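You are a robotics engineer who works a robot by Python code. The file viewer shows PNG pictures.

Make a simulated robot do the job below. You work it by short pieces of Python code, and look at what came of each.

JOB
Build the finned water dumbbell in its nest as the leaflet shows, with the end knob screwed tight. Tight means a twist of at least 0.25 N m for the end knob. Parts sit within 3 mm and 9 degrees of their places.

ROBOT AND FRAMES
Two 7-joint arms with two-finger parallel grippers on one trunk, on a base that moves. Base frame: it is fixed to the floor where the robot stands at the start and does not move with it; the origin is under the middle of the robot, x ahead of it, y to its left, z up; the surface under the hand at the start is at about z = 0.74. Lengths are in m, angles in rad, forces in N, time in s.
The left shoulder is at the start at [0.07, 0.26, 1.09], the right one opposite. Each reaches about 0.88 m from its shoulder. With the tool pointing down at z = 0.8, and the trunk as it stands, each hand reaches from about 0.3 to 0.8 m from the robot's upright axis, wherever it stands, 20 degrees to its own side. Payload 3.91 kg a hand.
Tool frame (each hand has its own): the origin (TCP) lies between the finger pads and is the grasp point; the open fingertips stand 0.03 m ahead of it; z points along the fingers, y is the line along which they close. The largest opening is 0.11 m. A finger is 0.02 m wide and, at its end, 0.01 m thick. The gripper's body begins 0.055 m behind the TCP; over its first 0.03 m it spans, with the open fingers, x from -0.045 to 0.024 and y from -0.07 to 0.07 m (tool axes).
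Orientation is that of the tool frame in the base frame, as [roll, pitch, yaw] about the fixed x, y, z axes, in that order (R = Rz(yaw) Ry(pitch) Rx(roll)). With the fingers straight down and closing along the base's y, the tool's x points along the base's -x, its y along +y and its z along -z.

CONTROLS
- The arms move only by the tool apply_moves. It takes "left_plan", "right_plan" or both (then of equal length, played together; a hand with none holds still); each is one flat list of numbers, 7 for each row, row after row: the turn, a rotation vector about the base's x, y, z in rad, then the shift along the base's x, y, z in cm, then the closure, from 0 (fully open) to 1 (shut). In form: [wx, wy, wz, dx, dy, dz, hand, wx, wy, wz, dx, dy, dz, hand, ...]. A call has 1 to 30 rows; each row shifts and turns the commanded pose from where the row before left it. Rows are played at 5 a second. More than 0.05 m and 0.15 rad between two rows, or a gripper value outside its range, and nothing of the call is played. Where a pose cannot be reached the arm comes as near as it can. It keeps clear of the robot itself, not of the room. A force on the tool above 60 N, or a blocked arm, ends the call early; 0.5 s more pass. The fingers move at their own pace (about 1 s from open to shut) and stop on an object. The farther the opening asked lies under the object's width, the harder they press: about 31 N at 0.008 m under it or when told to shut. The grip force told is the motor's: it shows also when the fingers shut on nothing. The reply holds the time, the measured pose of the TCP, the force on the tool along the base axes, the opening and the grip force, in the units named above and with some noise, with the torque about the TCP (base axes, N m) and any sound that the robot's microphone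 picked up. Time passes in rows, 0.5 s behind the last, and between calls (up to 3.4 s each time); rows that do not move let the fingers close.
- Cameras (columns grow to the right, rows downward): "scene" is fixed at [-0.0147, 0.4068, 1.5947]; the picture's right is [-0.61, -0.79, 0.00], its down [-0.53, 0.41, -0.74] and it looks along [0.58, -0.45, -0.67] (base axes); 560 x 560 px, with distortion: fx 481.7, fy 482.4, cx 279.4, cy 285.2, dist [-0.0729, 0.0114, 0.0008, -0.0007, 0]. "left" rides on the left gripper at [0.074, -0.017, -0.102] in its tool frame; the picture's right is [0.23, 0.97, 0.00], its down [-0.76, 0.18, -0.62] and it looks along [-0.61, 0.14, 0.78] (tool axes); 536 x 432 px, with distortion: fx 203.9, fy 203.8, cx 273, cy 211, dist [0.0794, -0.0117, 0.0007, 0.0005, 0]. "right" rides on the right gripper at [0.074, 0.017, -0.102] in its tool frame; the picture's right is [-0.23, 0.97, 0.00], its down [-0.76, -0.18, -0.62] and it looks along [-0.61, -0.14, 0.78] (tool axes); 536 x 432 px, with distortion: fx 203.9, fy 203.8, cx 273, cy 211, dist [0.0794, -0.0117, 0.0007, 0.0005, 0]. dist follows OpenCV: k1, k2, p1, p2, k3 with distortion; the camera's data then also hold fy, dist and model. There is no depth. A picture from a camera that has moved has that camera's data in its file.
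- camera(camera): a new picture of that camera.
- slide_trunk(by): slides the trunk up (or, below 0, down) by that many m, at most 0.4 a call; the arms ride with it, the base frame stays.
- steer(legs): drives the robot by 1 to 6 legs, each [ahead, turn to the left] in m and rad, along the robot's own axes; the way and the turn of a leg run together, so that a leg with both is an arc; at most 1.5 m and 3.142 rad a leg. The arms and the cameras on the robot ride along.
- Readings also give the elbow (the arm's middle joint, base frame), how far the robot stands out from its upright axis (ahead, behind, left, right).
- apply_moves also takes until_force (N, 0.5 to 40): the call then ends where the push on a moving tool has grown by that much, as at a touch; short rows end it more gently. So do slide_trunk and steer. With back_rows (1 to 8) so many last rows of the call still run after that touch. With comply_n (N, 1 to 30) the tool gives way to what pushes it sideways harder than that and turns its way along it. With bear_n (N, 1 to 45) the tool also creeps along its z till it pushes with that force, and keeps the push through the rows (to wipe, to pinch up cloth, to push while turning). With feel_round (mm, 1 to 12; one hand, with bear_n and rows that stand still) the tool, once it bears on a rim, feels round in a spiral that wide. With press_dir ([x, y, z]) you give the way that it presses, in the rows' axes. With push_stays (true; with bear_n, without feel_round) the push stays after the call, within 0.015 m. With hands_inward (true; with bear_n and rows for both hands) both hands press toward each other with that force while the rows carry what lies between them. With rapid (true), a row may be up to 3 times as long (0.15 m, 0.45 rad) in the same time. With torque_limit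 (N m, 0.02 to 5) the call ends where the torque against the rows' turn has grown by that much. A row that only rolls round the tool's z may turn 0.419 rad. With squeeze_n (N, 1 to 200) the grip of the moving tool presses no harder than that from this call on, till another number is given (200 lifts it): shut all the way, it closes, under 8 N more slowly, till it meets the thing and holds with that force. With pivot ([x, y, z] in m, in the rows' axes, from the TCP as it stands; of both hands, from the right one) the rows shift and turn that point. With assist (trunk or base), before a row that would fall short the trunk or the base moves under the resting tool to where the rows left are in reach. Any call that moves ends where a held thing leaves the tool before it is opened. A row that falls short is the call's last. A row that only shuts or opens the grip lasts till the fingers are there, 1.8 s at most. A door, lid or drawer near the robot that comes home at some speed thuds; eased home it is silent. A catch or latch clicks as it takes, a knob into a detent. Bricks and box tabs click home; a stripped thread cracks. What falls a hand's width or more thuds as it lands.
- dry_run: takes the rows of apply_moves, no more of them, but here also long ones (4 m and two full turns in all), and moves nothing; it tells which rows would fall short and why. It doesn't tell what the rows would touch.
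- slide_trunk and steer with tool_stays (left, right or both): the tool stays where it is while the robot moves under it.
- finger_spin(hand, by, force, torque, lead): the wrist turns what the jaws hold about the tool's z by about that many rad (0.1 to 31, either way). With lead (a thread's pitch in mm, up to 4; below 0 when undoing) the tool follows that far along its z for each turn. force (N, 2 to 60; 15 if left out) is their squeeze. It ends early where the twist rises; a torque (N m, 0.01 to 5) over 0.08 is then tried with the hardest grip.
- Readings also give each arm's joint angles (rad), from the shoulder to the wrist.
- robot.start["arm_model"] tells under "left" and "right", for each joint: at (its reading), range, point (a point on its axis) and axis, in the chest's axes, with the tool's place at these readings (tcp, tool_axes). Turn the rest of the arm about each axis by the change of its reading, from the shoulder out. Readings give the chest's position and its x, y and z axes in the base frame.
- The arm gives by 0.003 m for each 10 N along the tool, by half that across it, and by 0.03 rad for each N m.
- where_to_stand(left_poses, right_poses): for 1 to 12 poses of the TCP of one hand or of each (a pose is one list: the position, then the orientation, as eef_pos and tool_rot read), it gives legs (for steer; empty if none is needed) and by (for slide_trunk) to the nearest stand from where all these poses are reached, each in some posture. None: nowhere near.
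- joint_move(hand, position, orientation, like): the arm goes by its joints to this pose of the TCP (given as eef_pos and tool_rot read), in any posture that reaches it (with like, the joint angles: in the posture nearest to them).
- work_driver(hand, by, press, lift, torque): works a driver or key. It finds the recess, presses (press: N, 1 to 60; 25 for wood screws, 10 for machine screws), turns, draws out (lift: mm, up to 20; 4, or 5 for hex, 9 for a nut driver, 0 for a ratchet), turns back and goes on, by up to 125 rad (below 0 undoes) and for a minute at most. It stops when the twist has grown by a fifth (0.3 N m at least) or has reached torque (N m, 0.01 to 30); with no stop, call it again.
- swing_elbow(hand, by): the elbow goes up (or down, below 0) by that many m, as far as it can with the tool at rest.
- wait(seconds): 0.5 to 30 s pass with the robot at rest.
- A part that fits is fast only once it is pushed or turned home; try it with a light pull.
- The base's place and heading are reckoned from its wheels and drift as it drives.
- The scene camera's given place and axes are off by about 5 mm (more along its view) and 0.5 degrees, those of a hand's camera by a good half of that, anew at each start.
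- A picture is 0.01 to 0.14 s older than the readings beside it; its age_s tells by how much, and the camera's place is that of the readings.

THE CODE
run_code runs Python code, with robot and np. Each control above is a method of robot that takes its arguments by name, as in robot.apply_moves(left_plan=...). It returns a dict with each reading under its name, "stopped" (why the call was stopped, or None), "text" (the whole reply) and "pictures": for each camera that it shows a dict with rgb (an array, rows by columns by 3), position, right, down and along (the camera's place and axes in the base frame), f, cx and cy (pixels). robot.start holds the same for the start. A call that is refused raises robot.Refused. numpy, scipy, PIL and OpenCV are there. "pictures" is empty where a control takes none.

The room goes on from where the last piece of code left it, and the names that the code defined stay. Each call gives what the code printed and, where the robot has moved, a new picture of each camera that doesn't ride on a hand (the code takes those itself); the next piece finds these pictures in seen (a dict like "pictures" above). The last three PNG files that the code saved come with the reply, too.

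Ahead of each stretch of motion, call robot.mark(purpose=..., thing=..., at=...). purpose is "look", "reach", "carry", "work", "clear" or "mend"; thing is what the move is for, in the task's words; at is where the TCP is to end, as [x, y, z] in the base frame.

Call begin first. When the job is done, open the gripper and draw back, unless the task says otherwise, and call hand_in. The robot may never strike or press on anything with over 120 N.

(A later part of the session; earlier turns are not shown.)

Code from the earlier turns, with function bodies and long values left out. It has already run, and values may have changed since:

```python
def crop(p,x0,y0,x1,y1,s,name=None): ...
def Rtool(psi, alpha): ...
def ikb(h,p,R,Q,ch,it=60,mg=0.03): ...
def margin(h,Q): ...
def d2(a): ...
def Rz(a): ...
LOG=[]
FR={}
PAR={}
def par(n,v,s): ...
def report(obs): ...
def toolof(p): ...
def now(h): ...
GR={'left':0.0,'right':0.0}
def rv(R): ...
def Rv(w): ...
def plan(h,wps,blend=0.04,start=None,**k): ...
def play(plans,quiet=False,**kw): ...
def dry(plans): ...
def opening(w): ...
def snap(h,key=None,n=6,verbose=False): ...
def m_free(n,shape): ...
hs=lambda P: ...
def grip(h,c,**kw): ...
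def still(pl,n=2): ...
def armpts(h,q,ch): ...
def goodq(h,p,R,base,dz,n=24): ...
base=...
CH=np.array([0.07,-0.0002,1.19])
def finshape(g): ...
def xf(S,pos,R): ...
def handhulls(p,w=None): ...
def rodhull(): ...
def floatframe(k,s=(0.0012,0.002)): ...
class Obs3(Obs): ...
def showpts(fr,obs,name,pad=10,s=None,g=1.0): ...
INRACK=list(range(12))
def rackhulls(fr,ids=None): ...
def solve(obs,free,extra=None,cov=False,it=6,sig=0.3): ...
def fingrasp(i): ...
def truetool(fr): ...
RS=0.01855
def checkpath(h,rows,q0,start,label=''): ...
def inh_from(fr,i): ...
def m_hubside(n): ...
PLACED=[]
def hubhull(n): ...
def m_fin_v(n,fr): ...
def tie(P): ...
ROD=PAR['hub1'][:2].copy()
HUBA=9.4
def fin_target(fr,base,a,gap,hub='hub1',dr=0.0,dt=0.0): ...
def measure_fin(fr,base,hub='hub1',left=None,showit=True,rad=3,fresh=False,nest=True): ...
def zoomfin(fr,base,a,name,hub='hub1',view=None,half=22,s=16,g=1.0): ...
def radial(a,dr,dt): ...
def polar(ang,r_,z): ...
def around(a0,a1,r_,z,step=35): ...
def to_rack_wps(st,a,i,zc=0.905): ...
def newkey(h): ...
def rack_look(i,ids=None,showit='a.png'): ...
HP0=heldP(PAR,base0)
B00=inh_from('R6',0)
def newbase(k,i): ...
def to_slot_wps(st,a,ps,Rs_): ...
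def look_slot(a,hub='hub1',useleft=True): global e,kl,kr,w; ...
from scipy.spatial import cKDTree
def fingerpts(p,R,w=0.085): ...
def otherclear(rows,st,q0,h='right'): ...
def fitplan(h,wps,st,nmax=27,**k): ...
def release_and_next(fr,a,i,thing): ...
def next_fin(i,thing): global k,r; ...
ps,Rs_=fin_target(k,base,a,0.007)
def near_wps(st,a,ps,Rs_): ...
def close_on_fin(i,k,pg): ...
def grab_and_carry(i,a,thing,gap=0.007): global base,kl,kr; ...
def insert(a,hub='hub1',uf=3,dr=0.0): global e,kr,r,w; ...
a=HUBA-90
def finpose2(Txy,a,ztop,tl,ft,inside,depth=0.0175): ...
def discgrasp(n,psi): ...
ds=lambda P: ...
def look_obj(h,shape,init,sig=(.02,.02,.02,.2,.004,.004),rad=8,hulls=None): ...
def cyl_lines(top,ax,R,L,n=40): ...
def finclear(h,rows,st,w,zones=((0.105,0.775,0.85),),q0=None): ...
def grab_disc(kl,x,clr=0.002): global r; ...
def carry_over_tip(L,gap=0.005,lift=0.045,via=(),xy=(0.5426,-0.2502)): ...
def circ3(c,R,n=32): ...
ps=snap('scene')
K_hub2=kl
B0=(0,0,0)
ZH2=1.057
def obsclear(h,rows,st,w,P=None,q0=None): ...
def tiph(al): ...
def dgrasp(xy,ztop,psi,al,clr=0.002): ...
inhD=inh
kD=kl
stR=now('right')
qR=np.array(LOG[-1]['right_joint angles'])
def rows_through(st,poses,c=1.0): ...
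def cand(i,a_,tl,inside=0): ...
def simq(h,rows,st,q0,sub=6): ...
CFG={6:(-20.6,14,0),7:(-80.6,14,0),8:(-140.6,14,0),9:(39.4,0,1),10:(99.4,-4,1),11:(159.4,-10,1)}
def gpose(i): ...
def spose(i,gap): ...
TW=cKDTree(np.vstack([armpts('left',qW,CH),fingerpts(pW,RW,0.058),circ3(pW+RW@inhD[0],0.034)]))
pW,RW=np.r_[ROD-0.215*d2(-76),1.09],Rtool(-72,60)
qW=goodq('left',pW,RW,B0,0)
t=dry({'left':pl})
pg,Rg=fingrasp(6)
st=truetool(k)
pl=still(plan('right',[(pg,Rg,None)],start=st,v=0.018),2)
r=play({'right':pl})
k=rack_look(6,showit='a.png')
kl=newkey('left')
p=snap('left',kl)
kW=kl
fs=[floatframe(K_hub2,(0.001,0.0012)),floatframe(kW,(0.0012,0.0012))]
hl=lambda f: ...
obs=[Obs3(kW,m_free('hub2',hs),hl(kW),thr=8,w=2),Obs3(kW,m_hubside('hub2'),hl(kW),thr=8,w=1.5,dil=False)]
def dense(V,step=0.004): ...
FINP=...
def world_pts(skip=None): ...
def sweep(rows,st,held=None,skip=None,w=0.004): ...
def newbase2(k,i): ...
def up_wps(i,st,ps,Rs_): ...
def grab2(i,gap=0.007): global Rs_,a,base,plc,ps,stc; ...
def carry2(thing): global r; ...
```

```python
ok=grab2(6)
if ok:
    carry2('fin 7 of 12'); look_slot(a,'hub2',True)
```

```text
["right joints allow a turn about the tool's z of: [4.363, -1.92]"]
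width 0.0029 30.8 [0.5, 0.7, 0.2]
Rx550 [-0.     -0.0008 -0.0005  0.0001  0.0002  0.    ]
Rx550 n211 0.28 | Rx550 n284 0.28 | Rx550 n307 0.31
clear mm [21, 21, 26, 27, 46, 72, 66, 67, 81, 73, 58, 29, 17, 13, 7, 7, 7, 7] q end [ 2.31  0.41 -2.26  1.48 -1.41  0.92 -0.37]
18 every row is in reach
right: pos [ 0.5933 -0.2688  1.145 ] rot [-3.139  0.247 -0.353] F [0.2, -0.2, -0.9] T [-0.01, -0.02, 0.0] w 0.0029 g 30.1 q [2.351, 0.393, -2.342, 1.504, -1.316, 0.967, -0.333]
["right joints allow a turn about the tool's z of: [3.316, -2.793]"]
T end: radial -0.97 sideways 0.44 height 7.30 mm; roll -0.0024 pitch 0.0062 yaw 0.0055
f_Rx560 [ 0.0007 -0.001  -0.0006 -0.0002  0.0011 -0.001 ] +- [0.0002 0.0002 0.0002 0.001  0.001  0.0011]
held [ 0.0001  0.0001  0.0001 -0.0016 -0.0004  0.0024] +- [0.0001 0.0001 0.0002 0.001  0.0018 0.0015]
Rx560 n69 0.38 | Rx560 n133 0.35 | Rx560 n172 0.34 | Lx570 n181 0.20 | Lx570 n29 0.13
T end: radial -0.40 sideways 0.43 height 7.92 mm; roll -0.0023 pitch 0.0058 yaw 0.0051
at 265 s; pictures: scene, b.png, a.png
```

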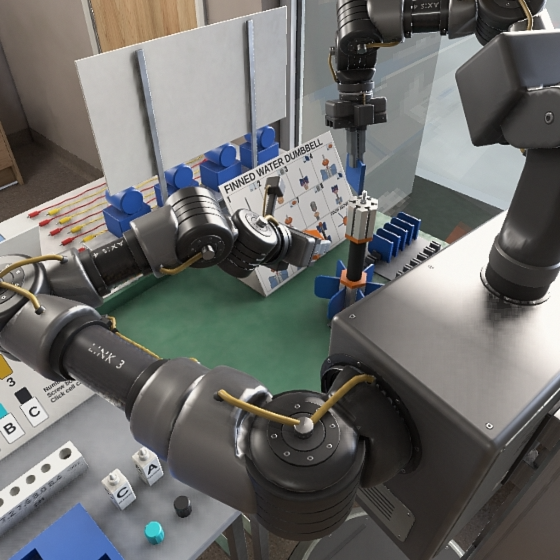

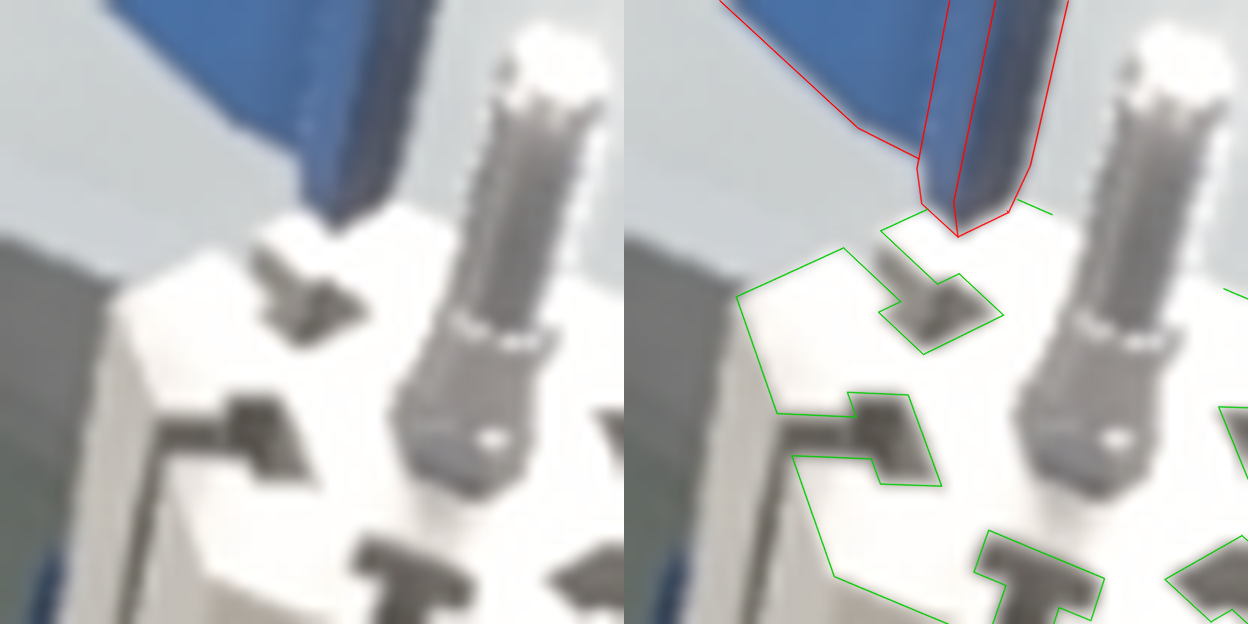

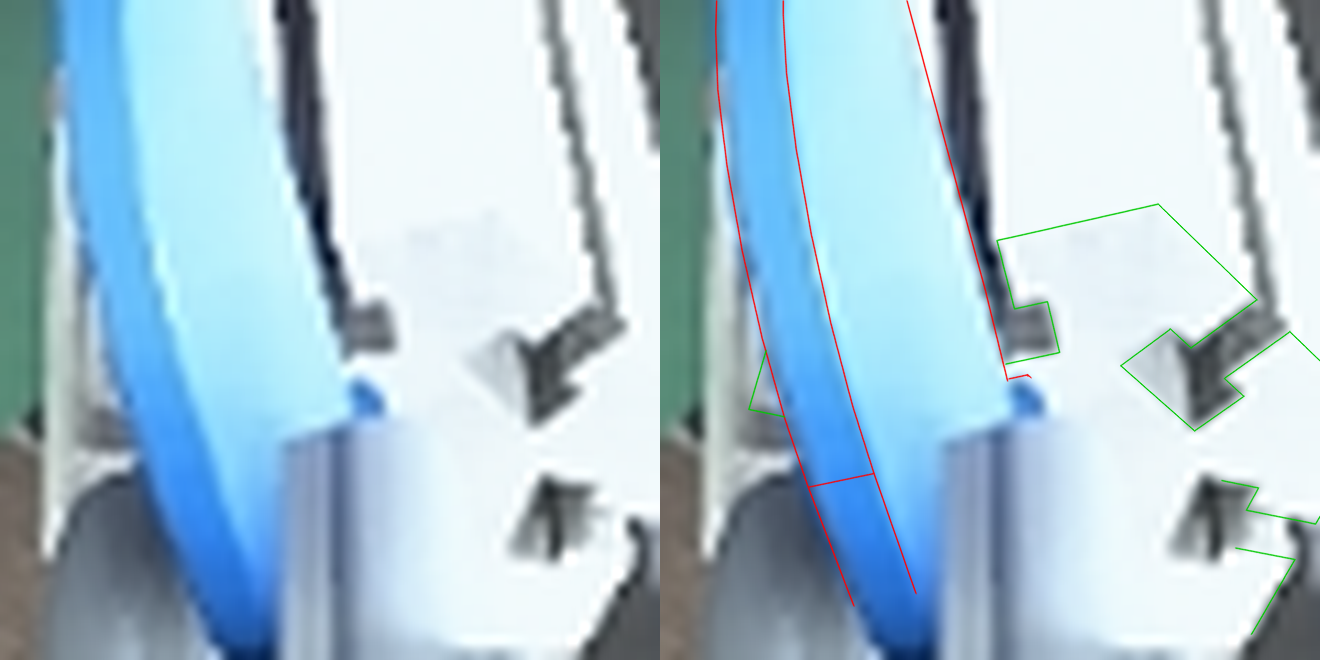

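```python
ok=insert(a,'hub2'); print(ok)
kl=newkey('left'); p=snap('left',kl); crop(p,200,0,400,150,5,'b.png'); crop(FR[kr],170,70,400,260,4,'a.png')
```

```text
right: pos [ 0.5921 -0.2706  1.0665] rot [-3.14  0.24 -0.36] F [-0.5, -0.1, 0.2] T [0.0, 0.0, 0.01] w 0.0029 g 31.4 q [2.206, 0.475, -2.272, 1.613, -1.222, 0.775, -0.192]
STOPPED stopped in row 27 (right hand): the force on the tool changed by as much as was asked; the commanded pose now lies on the row's line, as far along as the tool got
["right joints allow a turn about the tool's z of: [3.142, -2.967]", "stopped in row 27 (right hand): the force on the tool changed by as much as was asked; the commanded pose now lies on the row's line, as far along as the tool got"]
T end: radial -0.25 sideways -0.30 height -70.62 mm; roll -0.0032 pitch -0.0023 yaw -0.0000
True
at 270 s; pictures: scene, b.png, a.png
```

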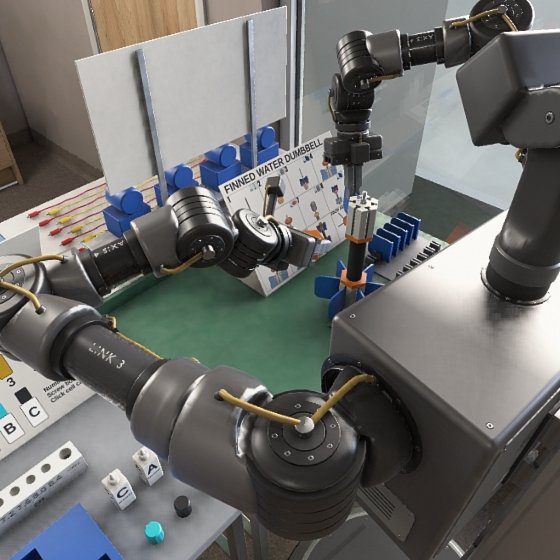

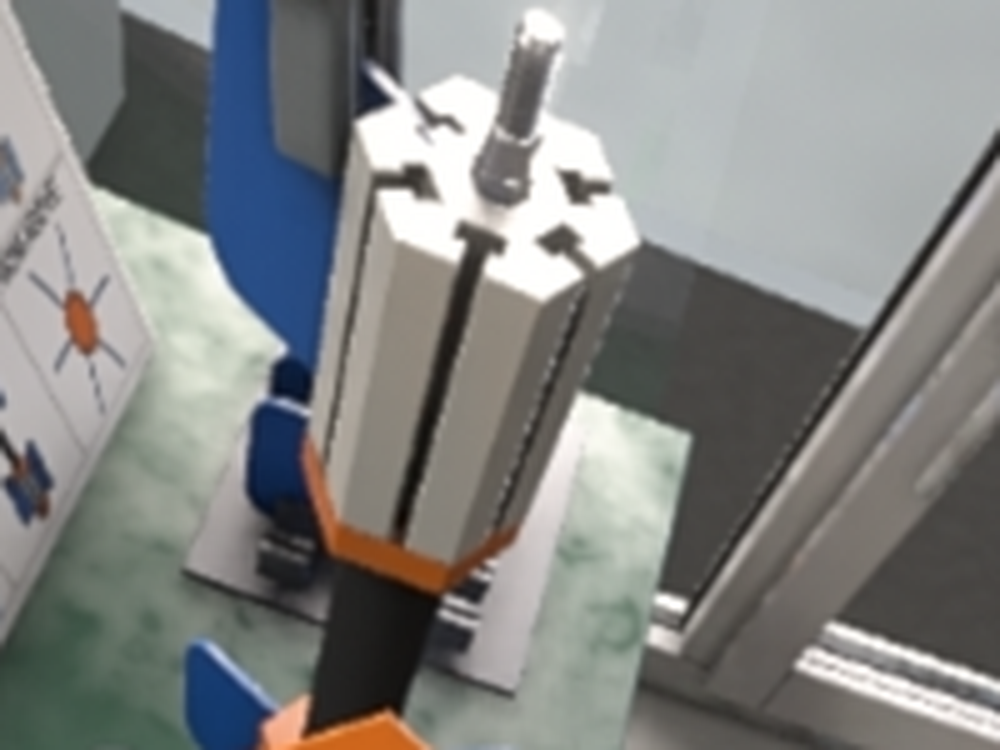

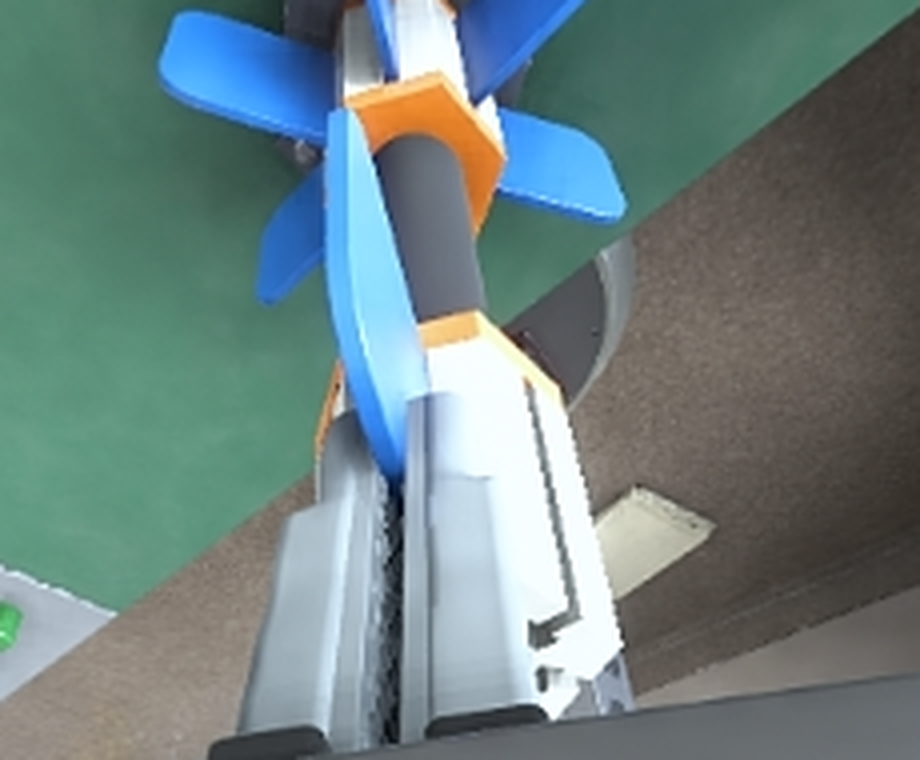

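```python
def down_wps(i,st):
    pg,Rg=gpose(i); up=st[0]+np.r_[0.006*d2(a),0.038]; z=up[2]
    wv=rv(Rg@st[1].T); yaw=np.degrees(wv[2])
    if i==9: yaw=-30.4
    mid=lambda t:Rv(wv*t)@st[1]
    w=[(up,st[1],None)]
    if i==7: w+=[(polar(-50,0.14,z),mid(0.5),None)]
    elif i==8: w+=[(polar(-78,0.15,z),mid(0.35),None)]
    elif i==9: w+=[(polar(-110,0.13,z+0.003),mid(0.3),None),(polar(-88,0.22,z-0.04),mid(0.6),None)]
    elif i==10: w+=[(polar(-10,0.08,z+0.005),mid(0.2),None),(polar(-58,0.17,z),mid(0.55),None)]
    else: w+=[(polar(90,0.03,z+0.03),mid(0.1),None),(polar(-70,0.13,z+0.02),mid(0.5),None)]
    return w+[(pg+[0,0,0.055],Rg,None),(pg,Rg,None)],pg,Rg
def next2(i,thing):
    global r,k
    st=truetool(kr); w,pg,Rg=down_wps(i,st); g0=GR['right']; GR['right']=opening(0.018)
    pl=still(fitplan('right',w,st,nmax=28,blend=0.03),2); GR['right']=g0
    if (a,ZH2) not in PLACED: PLACED.append((a,ZH2))
    cl=sweep(pl,st,w=0.018); d=dry({'right':pl}); print(len(pl),d)
    if d!='every row is in reach' or cl.min()<6: return False
    robot.mark(purpose='clear',thing='fin',at=[float(v) for v in w[0][0]]); grip('right',opening(0.018),quiet=True)
    robot.mark(purpose='reach',thing=thing,at=[float(v) for v in pg]); r=play({'right':pl})
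    k=rack_look(i,showit='c.png'); off=Rz(np.radians(9)).T@(truetool(k)[0]-pg); print('off grasp',off)
    return np.abs(off).max()<0.003
ok=next2(7,'fin 8 of 12')
if ok: ok=grab2(7)
if ok:
    carry2('fin 8 of 12'); look_slot(a,'hub2',True)
```

```text
clear mm [11, 13, 15, 19, 39, 60, 60, 56, 60, 74, 67, 38, 15, 13, 13, 13, 13] q end [ 1.65  0.48 -2.53  0.93 -1.06  0.66 -1.24]
17 every row is in reach
["right joints allow a turn about the tool's z of: [3.142, -2.967]"]
right: pos [ 0.6449 -0.4634  0.8235] rot [-3.139  0.25   0.161] F [0.1, 0.0, 0.8] T [0.02, -0.01, -0.02] w 0.0178 g 0.1 q [1.621, 0.508, -2.379, 0.873, -1.223, 0.581, -1.365]
["right joints allow a turn about the tool's z of: [4.538, -1.745]"]
Rx600 [ 0.0002 -0.0012 -0.0009 -0.0003 -0.0002 -0.0004]
Rx600 n181 0.41 | Rx600 n216 0.34 | Rx600 n239 0.57 | Rx600 n303 0.29
off grasp [ 0.0001 -0.0003 -0.0006]
["right joints allow a turn about the tool's z of: [4.538, -1.745]"]
width 0.0029 31.0 [0.2, 0.4, 1.0]
Rx610 [ 0.0004 -0.0011 -0.0008  0.0001 -0.0001 -0.0005]
Rx610 n217 0.27 | Rx610 n243 0.58 | Rx610 n302 0.30
clear mm [20, 20, 25, 26, 43, 67, 92, 96, 98, 107, 114, 94, 73, 54, 35, 19, 13, 7, 7, 7, 7] q end [ 2.34  0.79 -2.03  1.83 -1.34  0.7   0.88]
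21 every row is in reach
right: pos [ 0.5496 -0.304   1.1441] rot [-3.134  0.248 -1.406] F [0.6, -0.2, -0.4] T [0.02, -0.02, -0.01] w 0.0029 g 31.0 q [2.412, 0.773, -2.147, 1.859, -1.239, 0.723, 0.92]
["right joints allow a turn about the tool's z of: [2.094, -4.014]"]
T end: radial 0.53 sideways -1.08 height 8.52 mm; roll 0.0058 pitch -0.0027 yaw -0.0017
f_Rx620 [-0.     -0.0018 -0.      0.0011  0.0001  0.0001] +- [0.0002 0.0003 0.0003 0.0011 0.001  0.0011]
held [-0.0001  0.      0.      0.0018  0.0001  0.0003] +- [0.0002 0.0001 0.0003 0.001  0.0019 0.0016]
Rx620 n79 0.33 | Rx620 n129 0.30 | Rx620 n176 0.24 | Lx630 n187 0.18 | Lx630 n1 0.11
T end: radial 0.52 sideways -1.03 height 8.49 mm; roll 0.0058 pitch -0.0027 yaw -0.0022
at 280 s; pictures: scene, c.png, b.png, a.png
```

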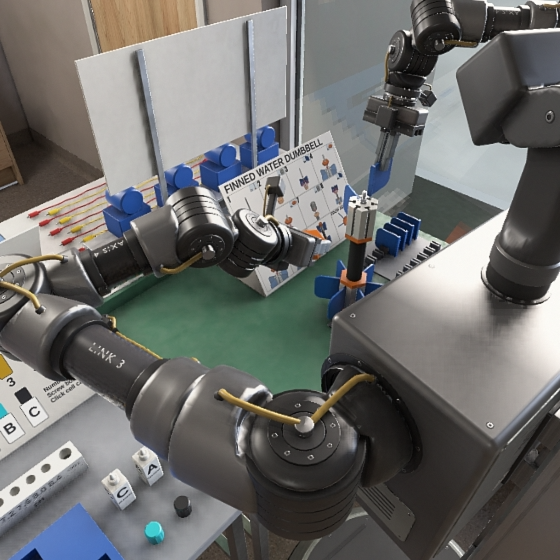

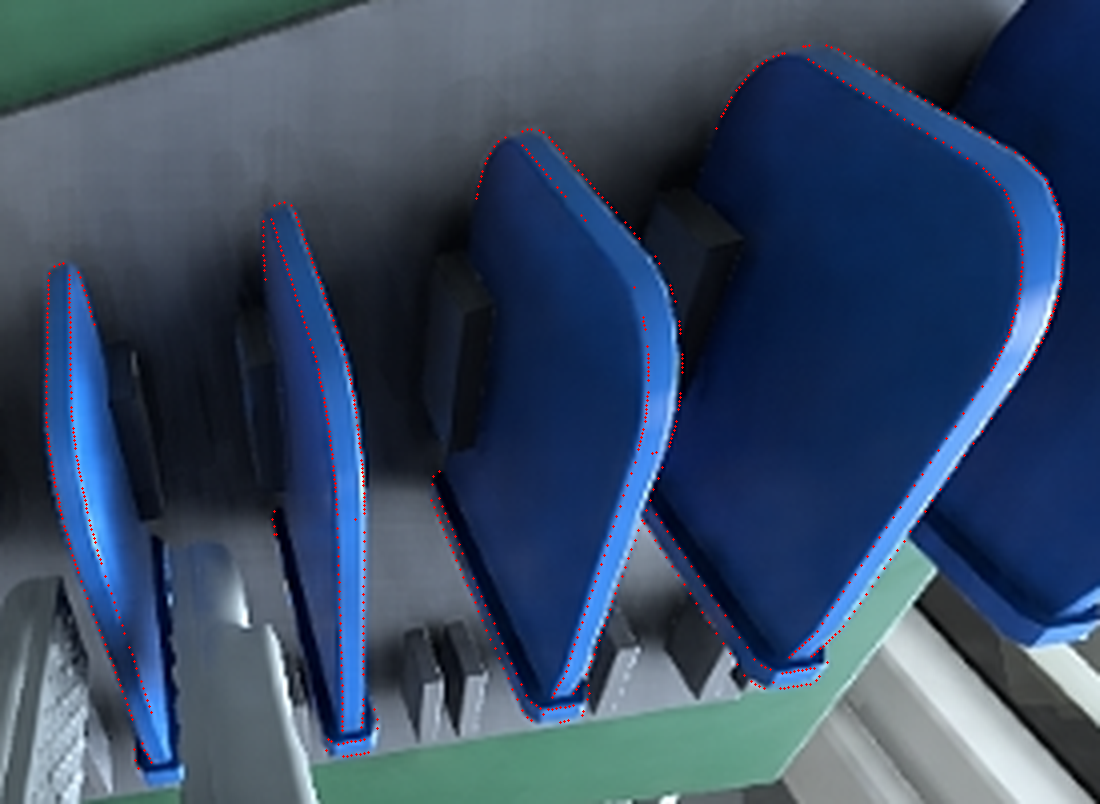

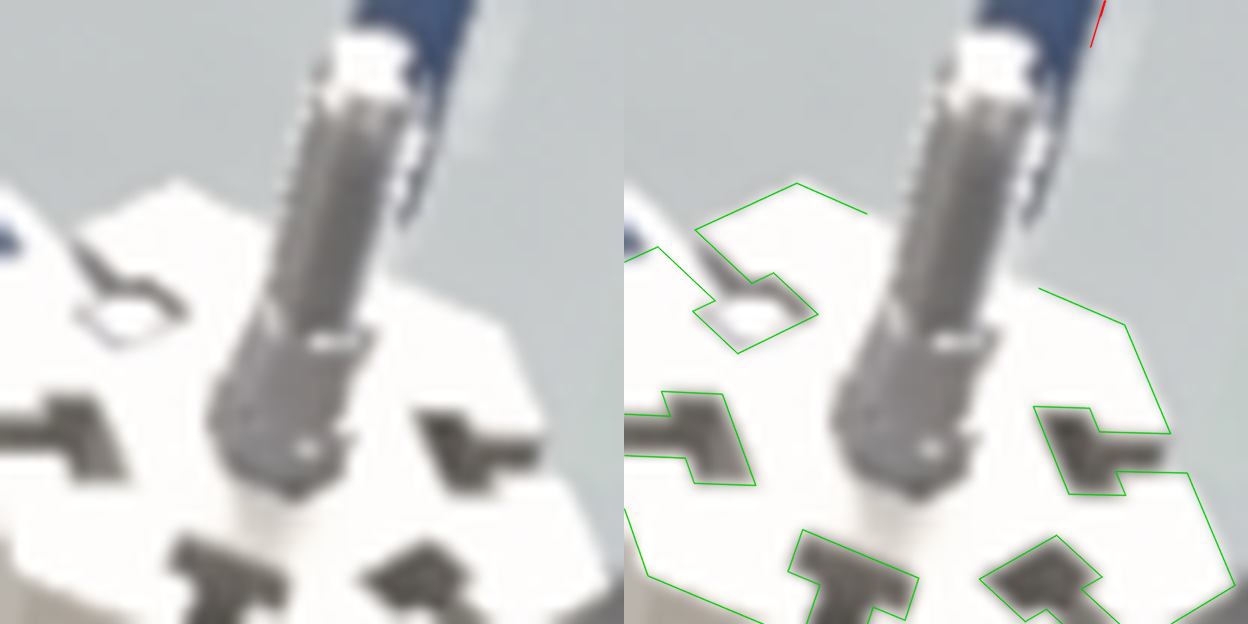

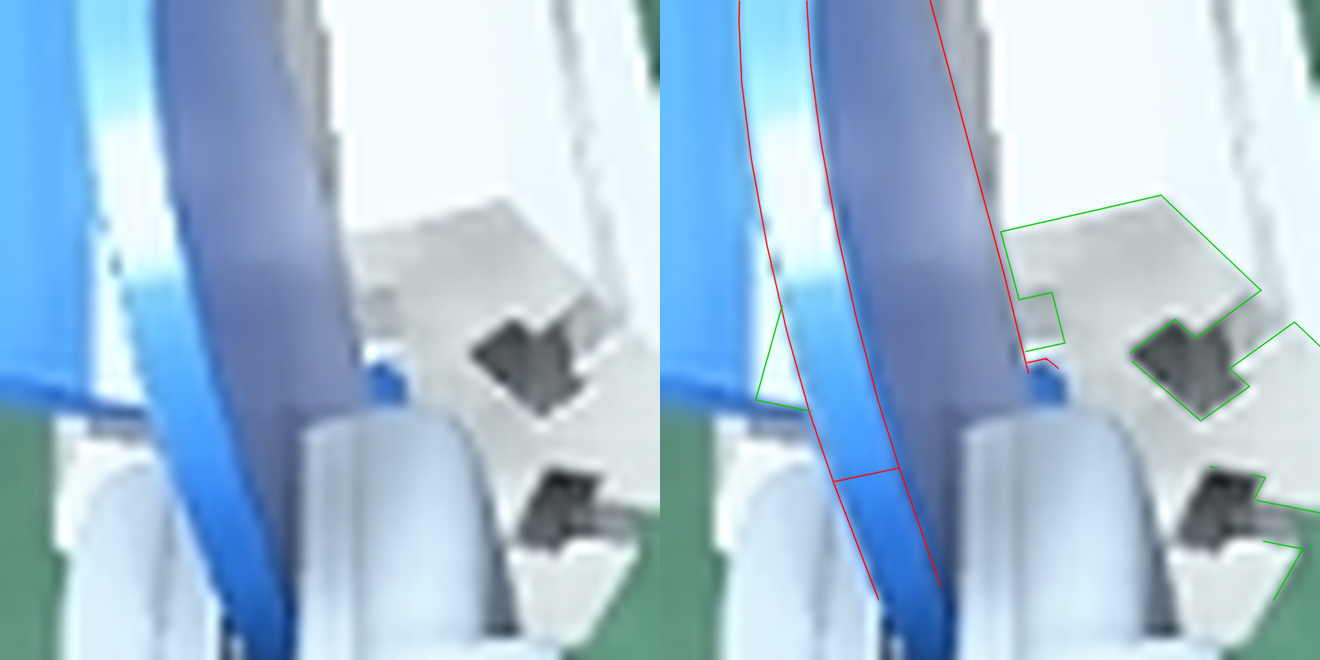

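```python
ok=insert(a,'hub2',dr=-0.0002); print(ok)
kl=newkey('left'); p=snap('left',kl); crop(p,200,0,400,150,5,'b.png'); crop(FR[kr],170,70,400,260,4,'a.png')
```

```text
right: pos [ 0.552  -0.3034  1.0673] rot [ 3.135  0.25  -1.41 ] F [0.1, -0.6, 1.4] T [0.02, 0.0, 0.01] w 0.0029 g 31.2 q [2.264, 0.81, -2.169, 1.929, -1.131, 0.564, 0.962]
STOPPED stopped in row 26 (right hand): the force on the tool changed by as much as was asked; the commanded pose now lies on the row's line, as far along as the tool got
["right joints allow a turn about the tool's z of: [2.094, -4.014]", "stopped in row 26 (right hand): the force on the tool changed by as much as was asked; the commanded pose now lies on the row's line, as far along as the tool got"]
T end: radial -0.69 sideways -0.13 height -70.27 mm; roll -0.0055 pitch -0.0003 yaw -0.0039
True
at 286 s; pictures: scene, b.png, a.png
```

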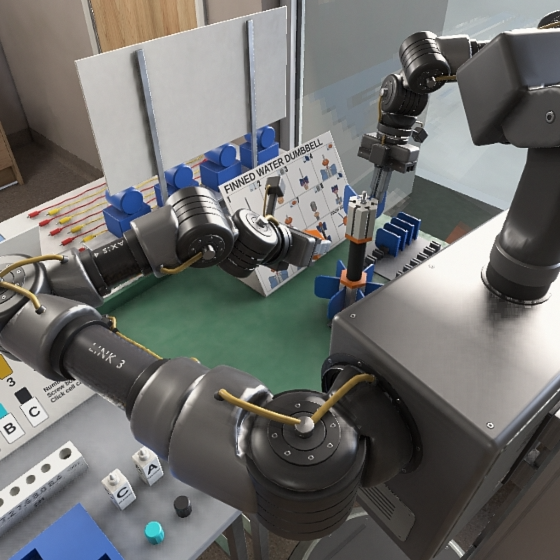

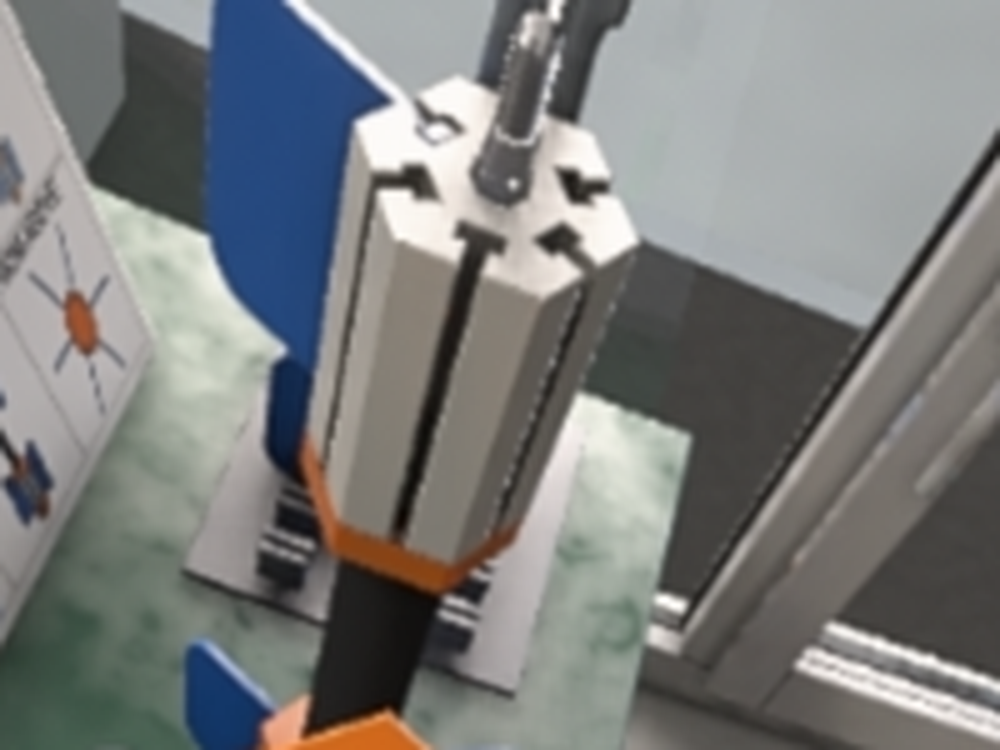

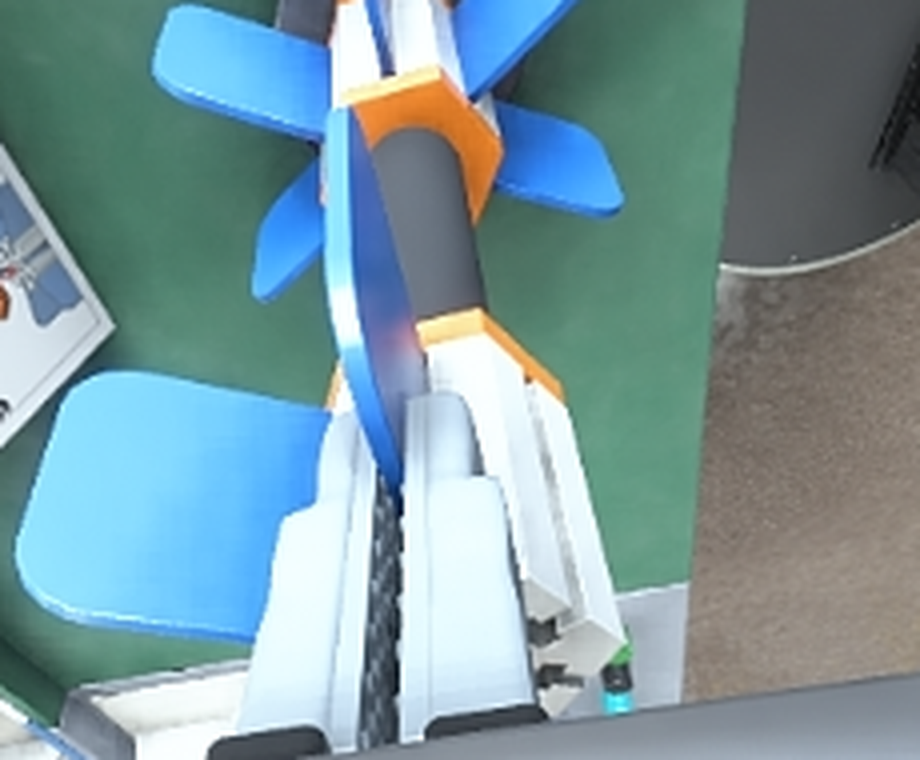

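```python
frs={'Rx520':[6,7,8,9,10,11],'Rx530':[6,7,8,9,10,11],'Rx600':[7,8,9,10,11]}
obs=[]
for f,ids in frs.items():
    for j in ids: obs.append(Obs3(f,m_fin_v(f'fin{j}',f),rackhulls(f,ids),dil=False,thr=8))
old={j:PAR[f'fin{j}'].copy() for j in range(8,12)}
for j in range(8,12): par(f'fin{j}',old[j],np.array([.0003,.0004,.00005,.006,.008,.0005]))
free=[f'fin{j}' for j in range(8,12)]+['f_'+f for f in frs]
for rad_ in (1.8,1.3,1.0):
    for o in obs: o.assoc(rad_)
    solve(obs,free,it=3)
report([o for o in obs if len(o.I)])
for j in range(8,12): print(j,PAR[f'fin{j}']-old[j])
ok=next2(8,'fin 9 of 12')
if ok: ok=grab2(8)
if ok:
    carry2('fin 9 of 12'); look_slot(a,'hub2',True)
```

```text
Rx520 n189 0.38 | Rx520 n194 0.34 | Rx520 n209 0.21 | Rx520 n273 0.22 | Rx520 n238 0.23 | Rx520 n96 0.19 | Rx530 n170 0.33 | Rx530 n211 0.28 | Rx530 n282 0.22 | Rx530 n307 0.25 | Rx530 n141 0.19 | Rx600 n179 0.39 | Rx600 n211 0.27 | Rx600 n281 0.22 | Rx600 n303 0.25 | Rx600 n143 0.27
8 [-0.0002 -0.0002 -0.     -0.0007  0.0009  0.0001]
9 [-0.0003 -0.0002  0.      0.0049 -0.0047 -0.    ]
10 [-0.0001 -0.0004 -0.     -0.0009  0.0013  0.    ]
11 [ 0.     -0.001  -0.      0.0041  0.0072  0.0001]
clear mm [10, 12, 20, 26, 28, 35, 44, 52, 67, 61, 62, 71, 64, 37, 14, 13, 13, 13, 13] q end [ 1.58  0.47 -2.54  0.71 -1.14  0.74 -1.43]
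19 every row is in reach
["right joints allow a turn about the tool's z of: [2.094, -4.014]"]
right: pos [ 0.652  -0.4976  0.8239] rot [-3.14   0.249  0.164] F [0.5, 0.4, 0.3] T [0.0, 0.01, -0.01] w 0.0178 g 0.0 q [1.581, 0.471, -2.499, 0.691, -1.194, 0.721, -1.473]
["right joints allow a turn about the tool's z of: [4.887, -1.571]"]
Rx660 [-0.0004 -0.0007 -0.0008 -0.0006  0.     -0.0003]
Rx660 n181 0.43 | Rx660 n216 0.33 | Rx660 n284 0.27 | Rx660 n304 0.34
off grasp [ 0.001   0.0002 -0.0005]
["right joints allow a turn about the tool's z of: [4.887, -1.571]"]
width 0.003 30.7 [0.0, 0.2, -0.5]
Rx670 [-0.0003 -0.0005 -0.0005 -0.0001  0.     -0.0005]
Rx670 n210 0.28 | Rx670 n288 0.25 | Rx670 n305 0.32
clear mm [21, 21, 25, 26, 44, 68, 81, 80, 82, 91, 88, 81, 69, 57, 47, 42, 40, 40, 41, 36, 26, 21, 19, 13, 7, 7, 7, 7] q end [ 2.49  0.86 -2.01  2.25 -1.23  0.47  2.29]
28 every row is in reach
right: pos [ 0.4971 -0.2866  1.144 ] rot [-3.138  0.241 -2.453] F [-0.2, 0.0, 0.4] T [0.02, -0.02, 0.02] w 0.003 g 31.3 q [2.503, 0.86, -2.028, 2.262, -1.213, 0.468, 2.306]
["right joints allow a turn about the tool's z of: [0.698, -5.236]"]
T end: radial 2.83 sideways -1.53 height 6.45 mm; roll 0.0039 pitch -0.0053 yaw 0.0014
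f_Rx680 [-0.0009 -0.      0.0014 -0.0001 -0.0013 -0.0004] +- [0.0002 0.0002 0.0002 0.001  0.001  0.001 ]
held [ 0.     -0.0002  0.0001  0.0008 -0.0007  0.0058] +- [0.0001 0.0001 0.0002 0.001  0.0016 0.0017]
Rx680 n69 0.17 | Rx680 n146 0.32 | Rx680 n167 0.30 | Lx690 n178 0.17 | Lx690 n86 0.19
T end: radial 2.96 sideways -1.53 height 6.68 mm; roll 0.0040 pitch -0.0054 yaw 0.0017
at 297 s; pictures: scene, c.png, b.png, a.png
```

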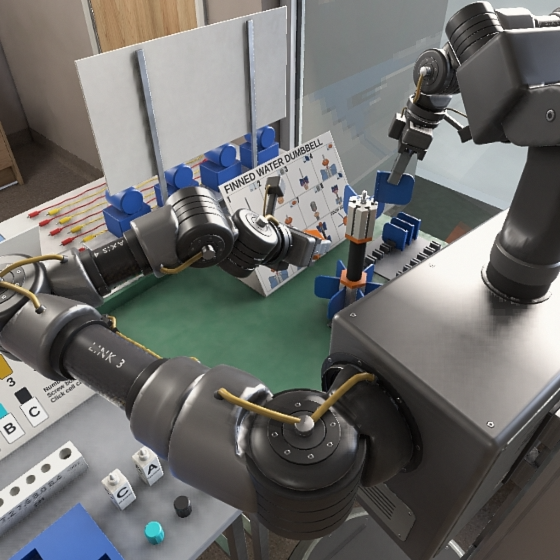

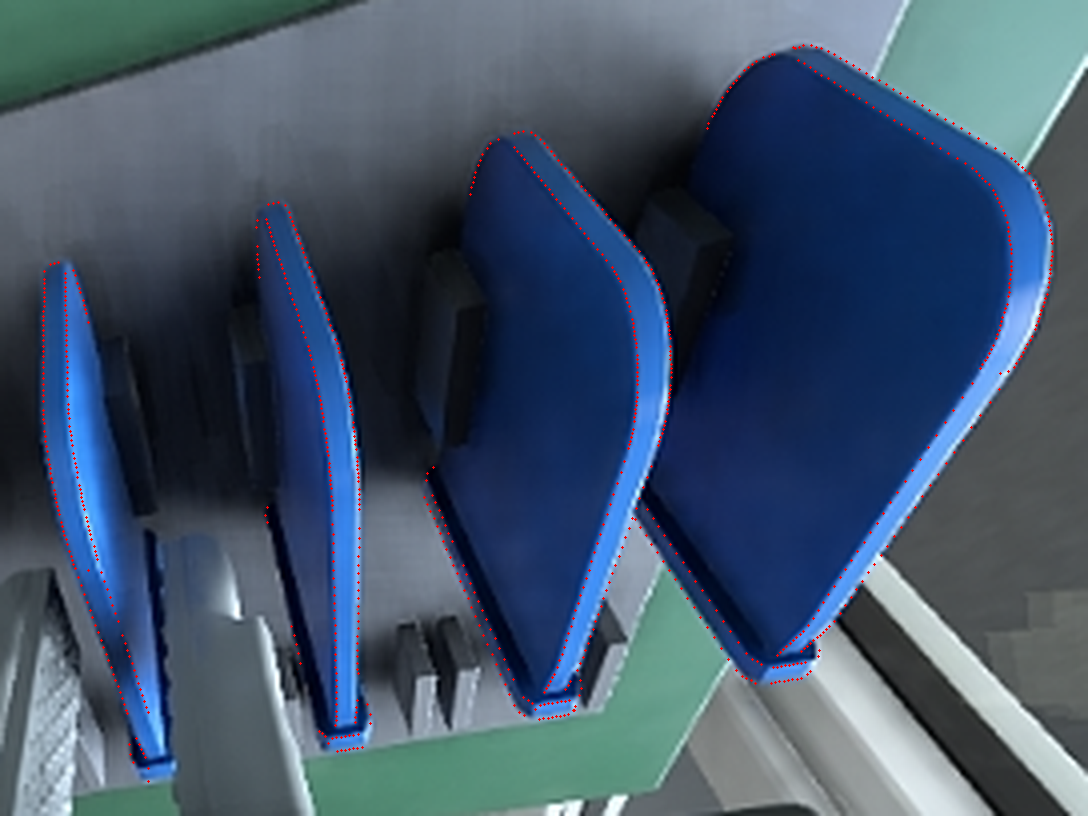

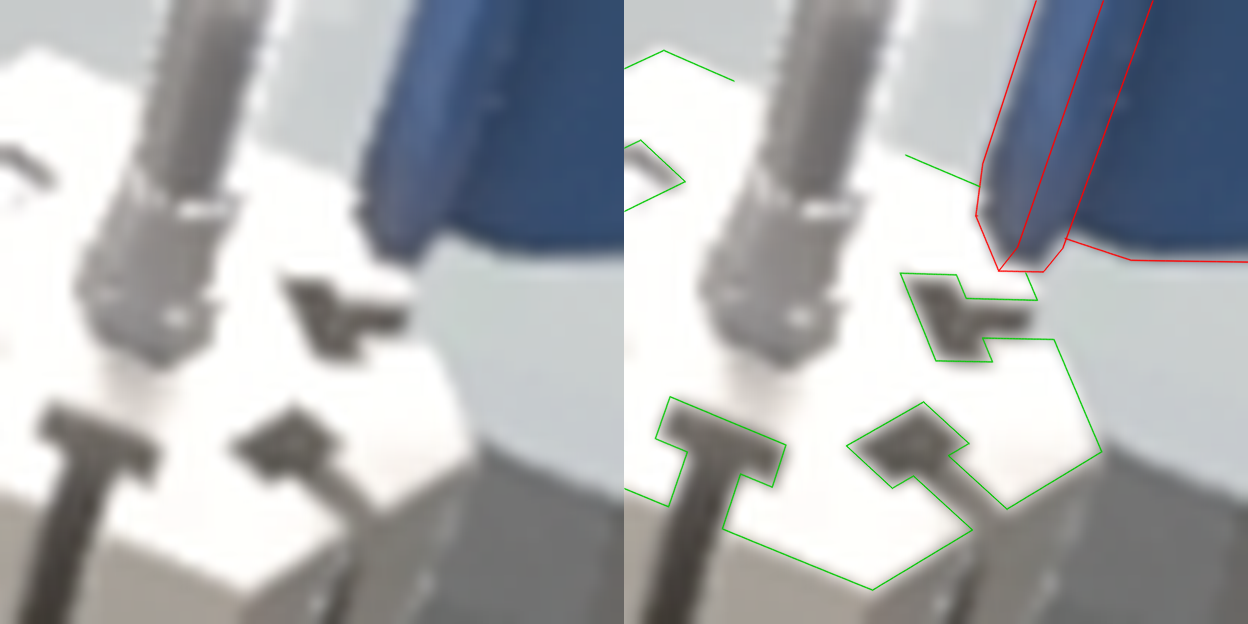

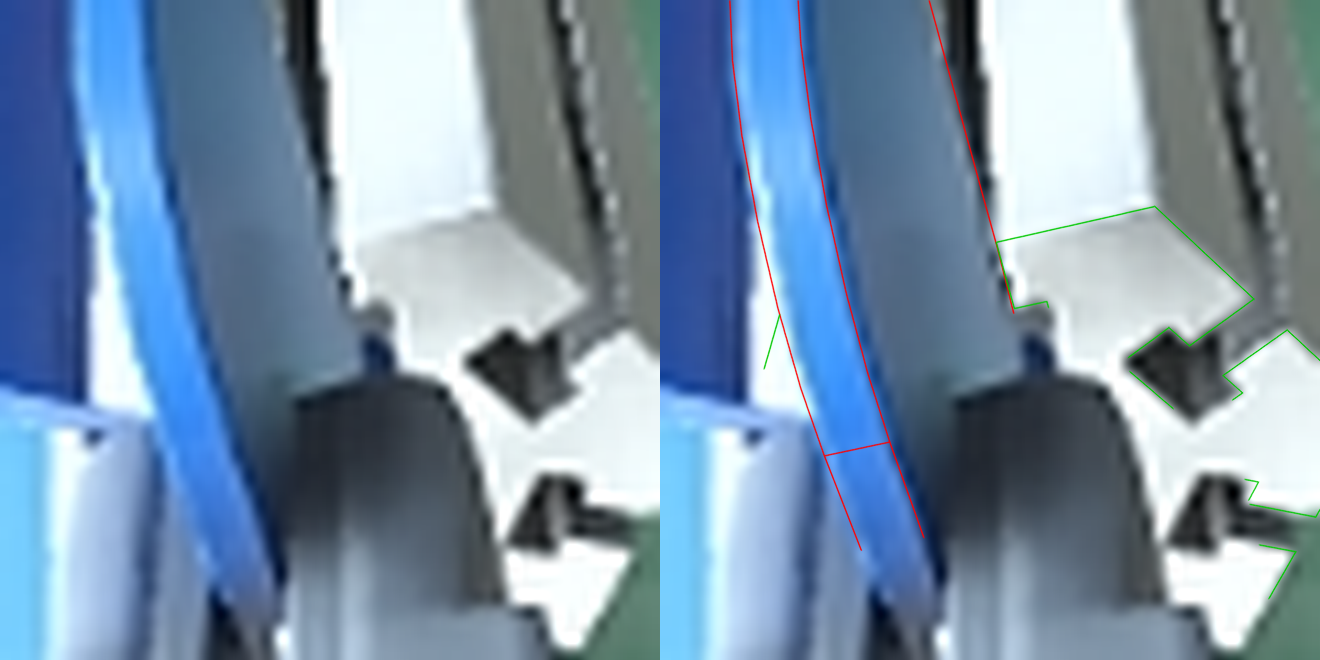

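```python
ok=insert(a,'hub2'); print(ok)
kl=newkey('left'); p=snap('left',kl); crop(p,200,0,400,150,5,'b.png'); crop(FR[kr],170,70,400,260,4,'a.png')
```

```text
right: pos [ 0.4999 -0.2871  1.0678] rot [-3.138  0.248 -2.453] F [0.1, 0.3, 0.7] T [0.01, 0.03, 0.05] w 0.003 g 31.0 q [2.335, 0.887, -2.082, 2.339, -1.133, 0.237, 2.327]
STOPPED stopped in row 26 (right hand): the force on the tool changed by as much as was asked; the commanded pose now lies on the row's line, as far along as the tool got
["right joints allow a turn about the tool's z of: [0.524, -5.236]", "stopped in row 26 (right hand): the force on the tool changed by as much as was asked; the commanded pose now lies on the row's line, as far along as the tool got"]
T end: radial -0.34 sideways 0.42 height -70.20 mm; roll 0.0001 pitch 0.0011 yaw -0.0019
True
at 302 s; pictures: scene, b.png, a.png
```

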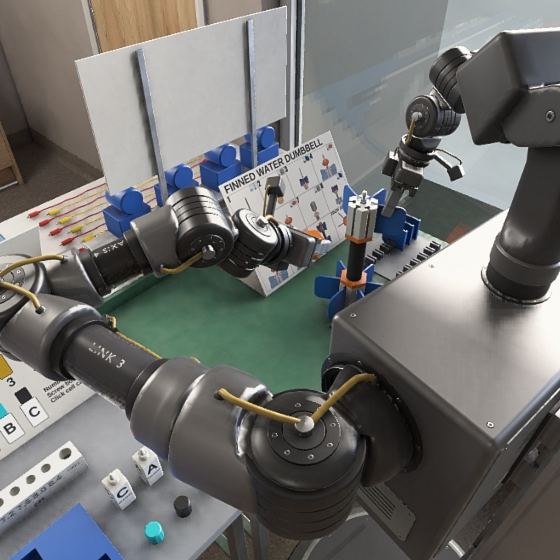

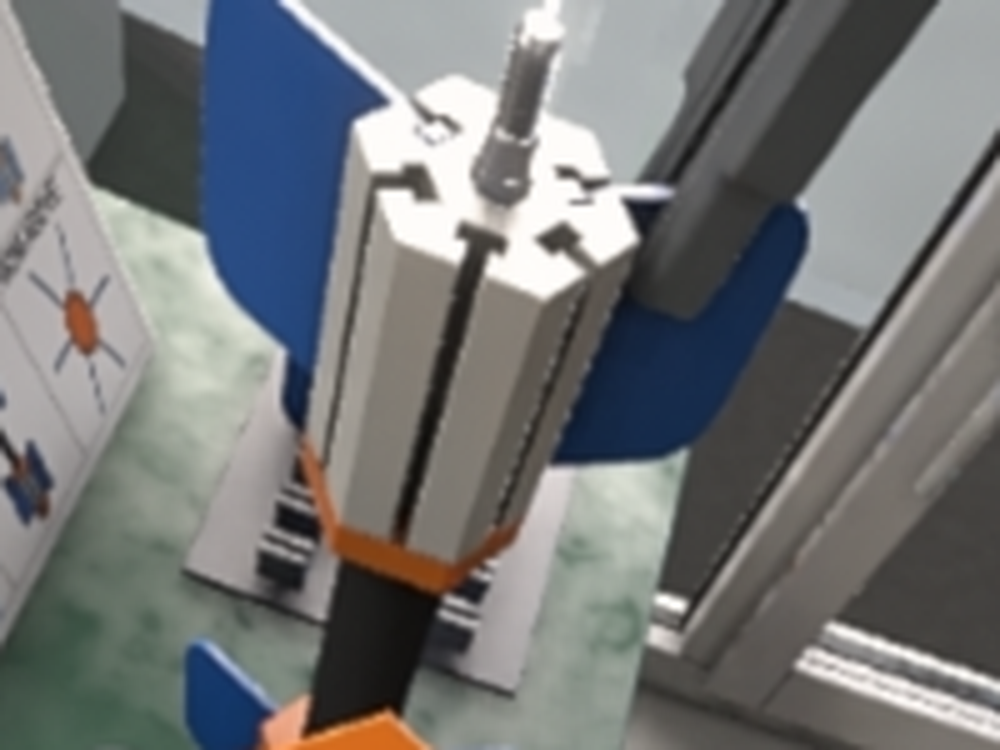

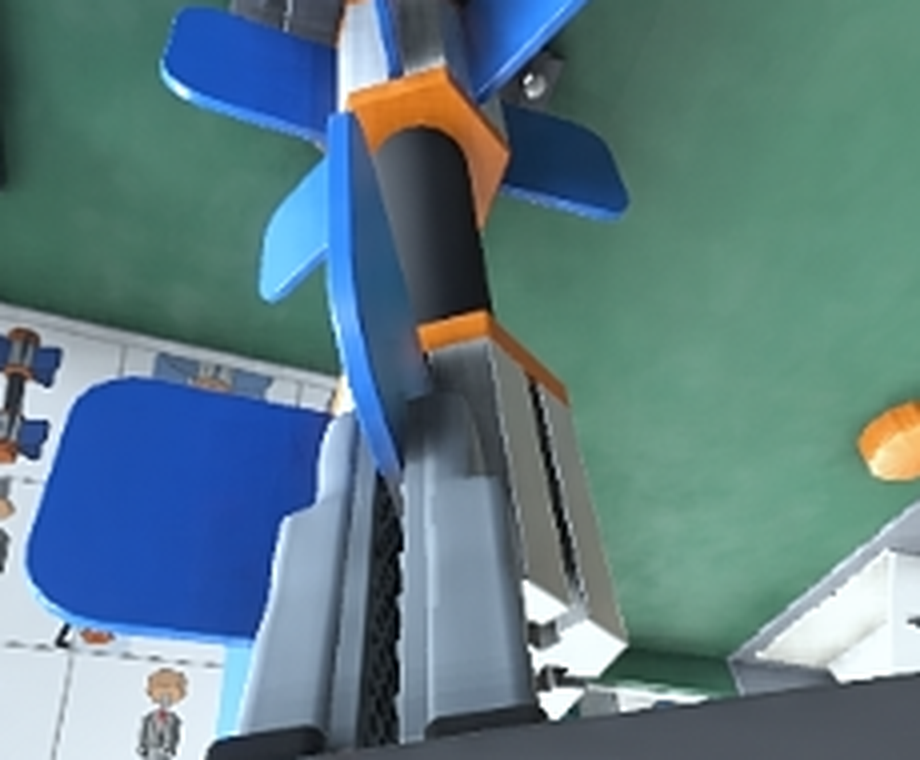

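```python
ok=next2(9,'fin 10 of 12'); print(ok)
if ok: crop(FR[k],0,0,536,300,2,'a.png')
```

```text
clear mm [11, 13, 15, 19, 38, 57, 61, 79, 86, 83, 87, 96, 92, 64, 38, 15, 13, 13, 13, 13] q end [ 1.67  0.75 -2.37  1.04 -0.95  0.41  1.81]
20 every row is in reach
["right joints allow a turn about the tool's z of: [0.524, -5.236]"]
right: pos [ 0.6497 -0.5349  0.8248] rot [ 3.139 -0.003 -2.984] F [0.2, 0.3, 0.3] T [0.01, 0.02, 0.0] w 0.0179 g 0.0 q [1.571, 0.777, -2.14, 0.963, -1.089, 0.314, 1.676]
["right joints allow a turn about the tool's z of: [1.571, -4.887]"]
Rx720 [-0.0008 -0.0008 -0.002   0.0006  0.0001 -0.0003]
Rx720 n164 0.35 | Rx720 n155 0.25 | Rx720 n244 0.21
off grasp [ 0.0002 -0.0005 -0.0011]
True
at 307 s; pictures: scene, c.png, a.png
```

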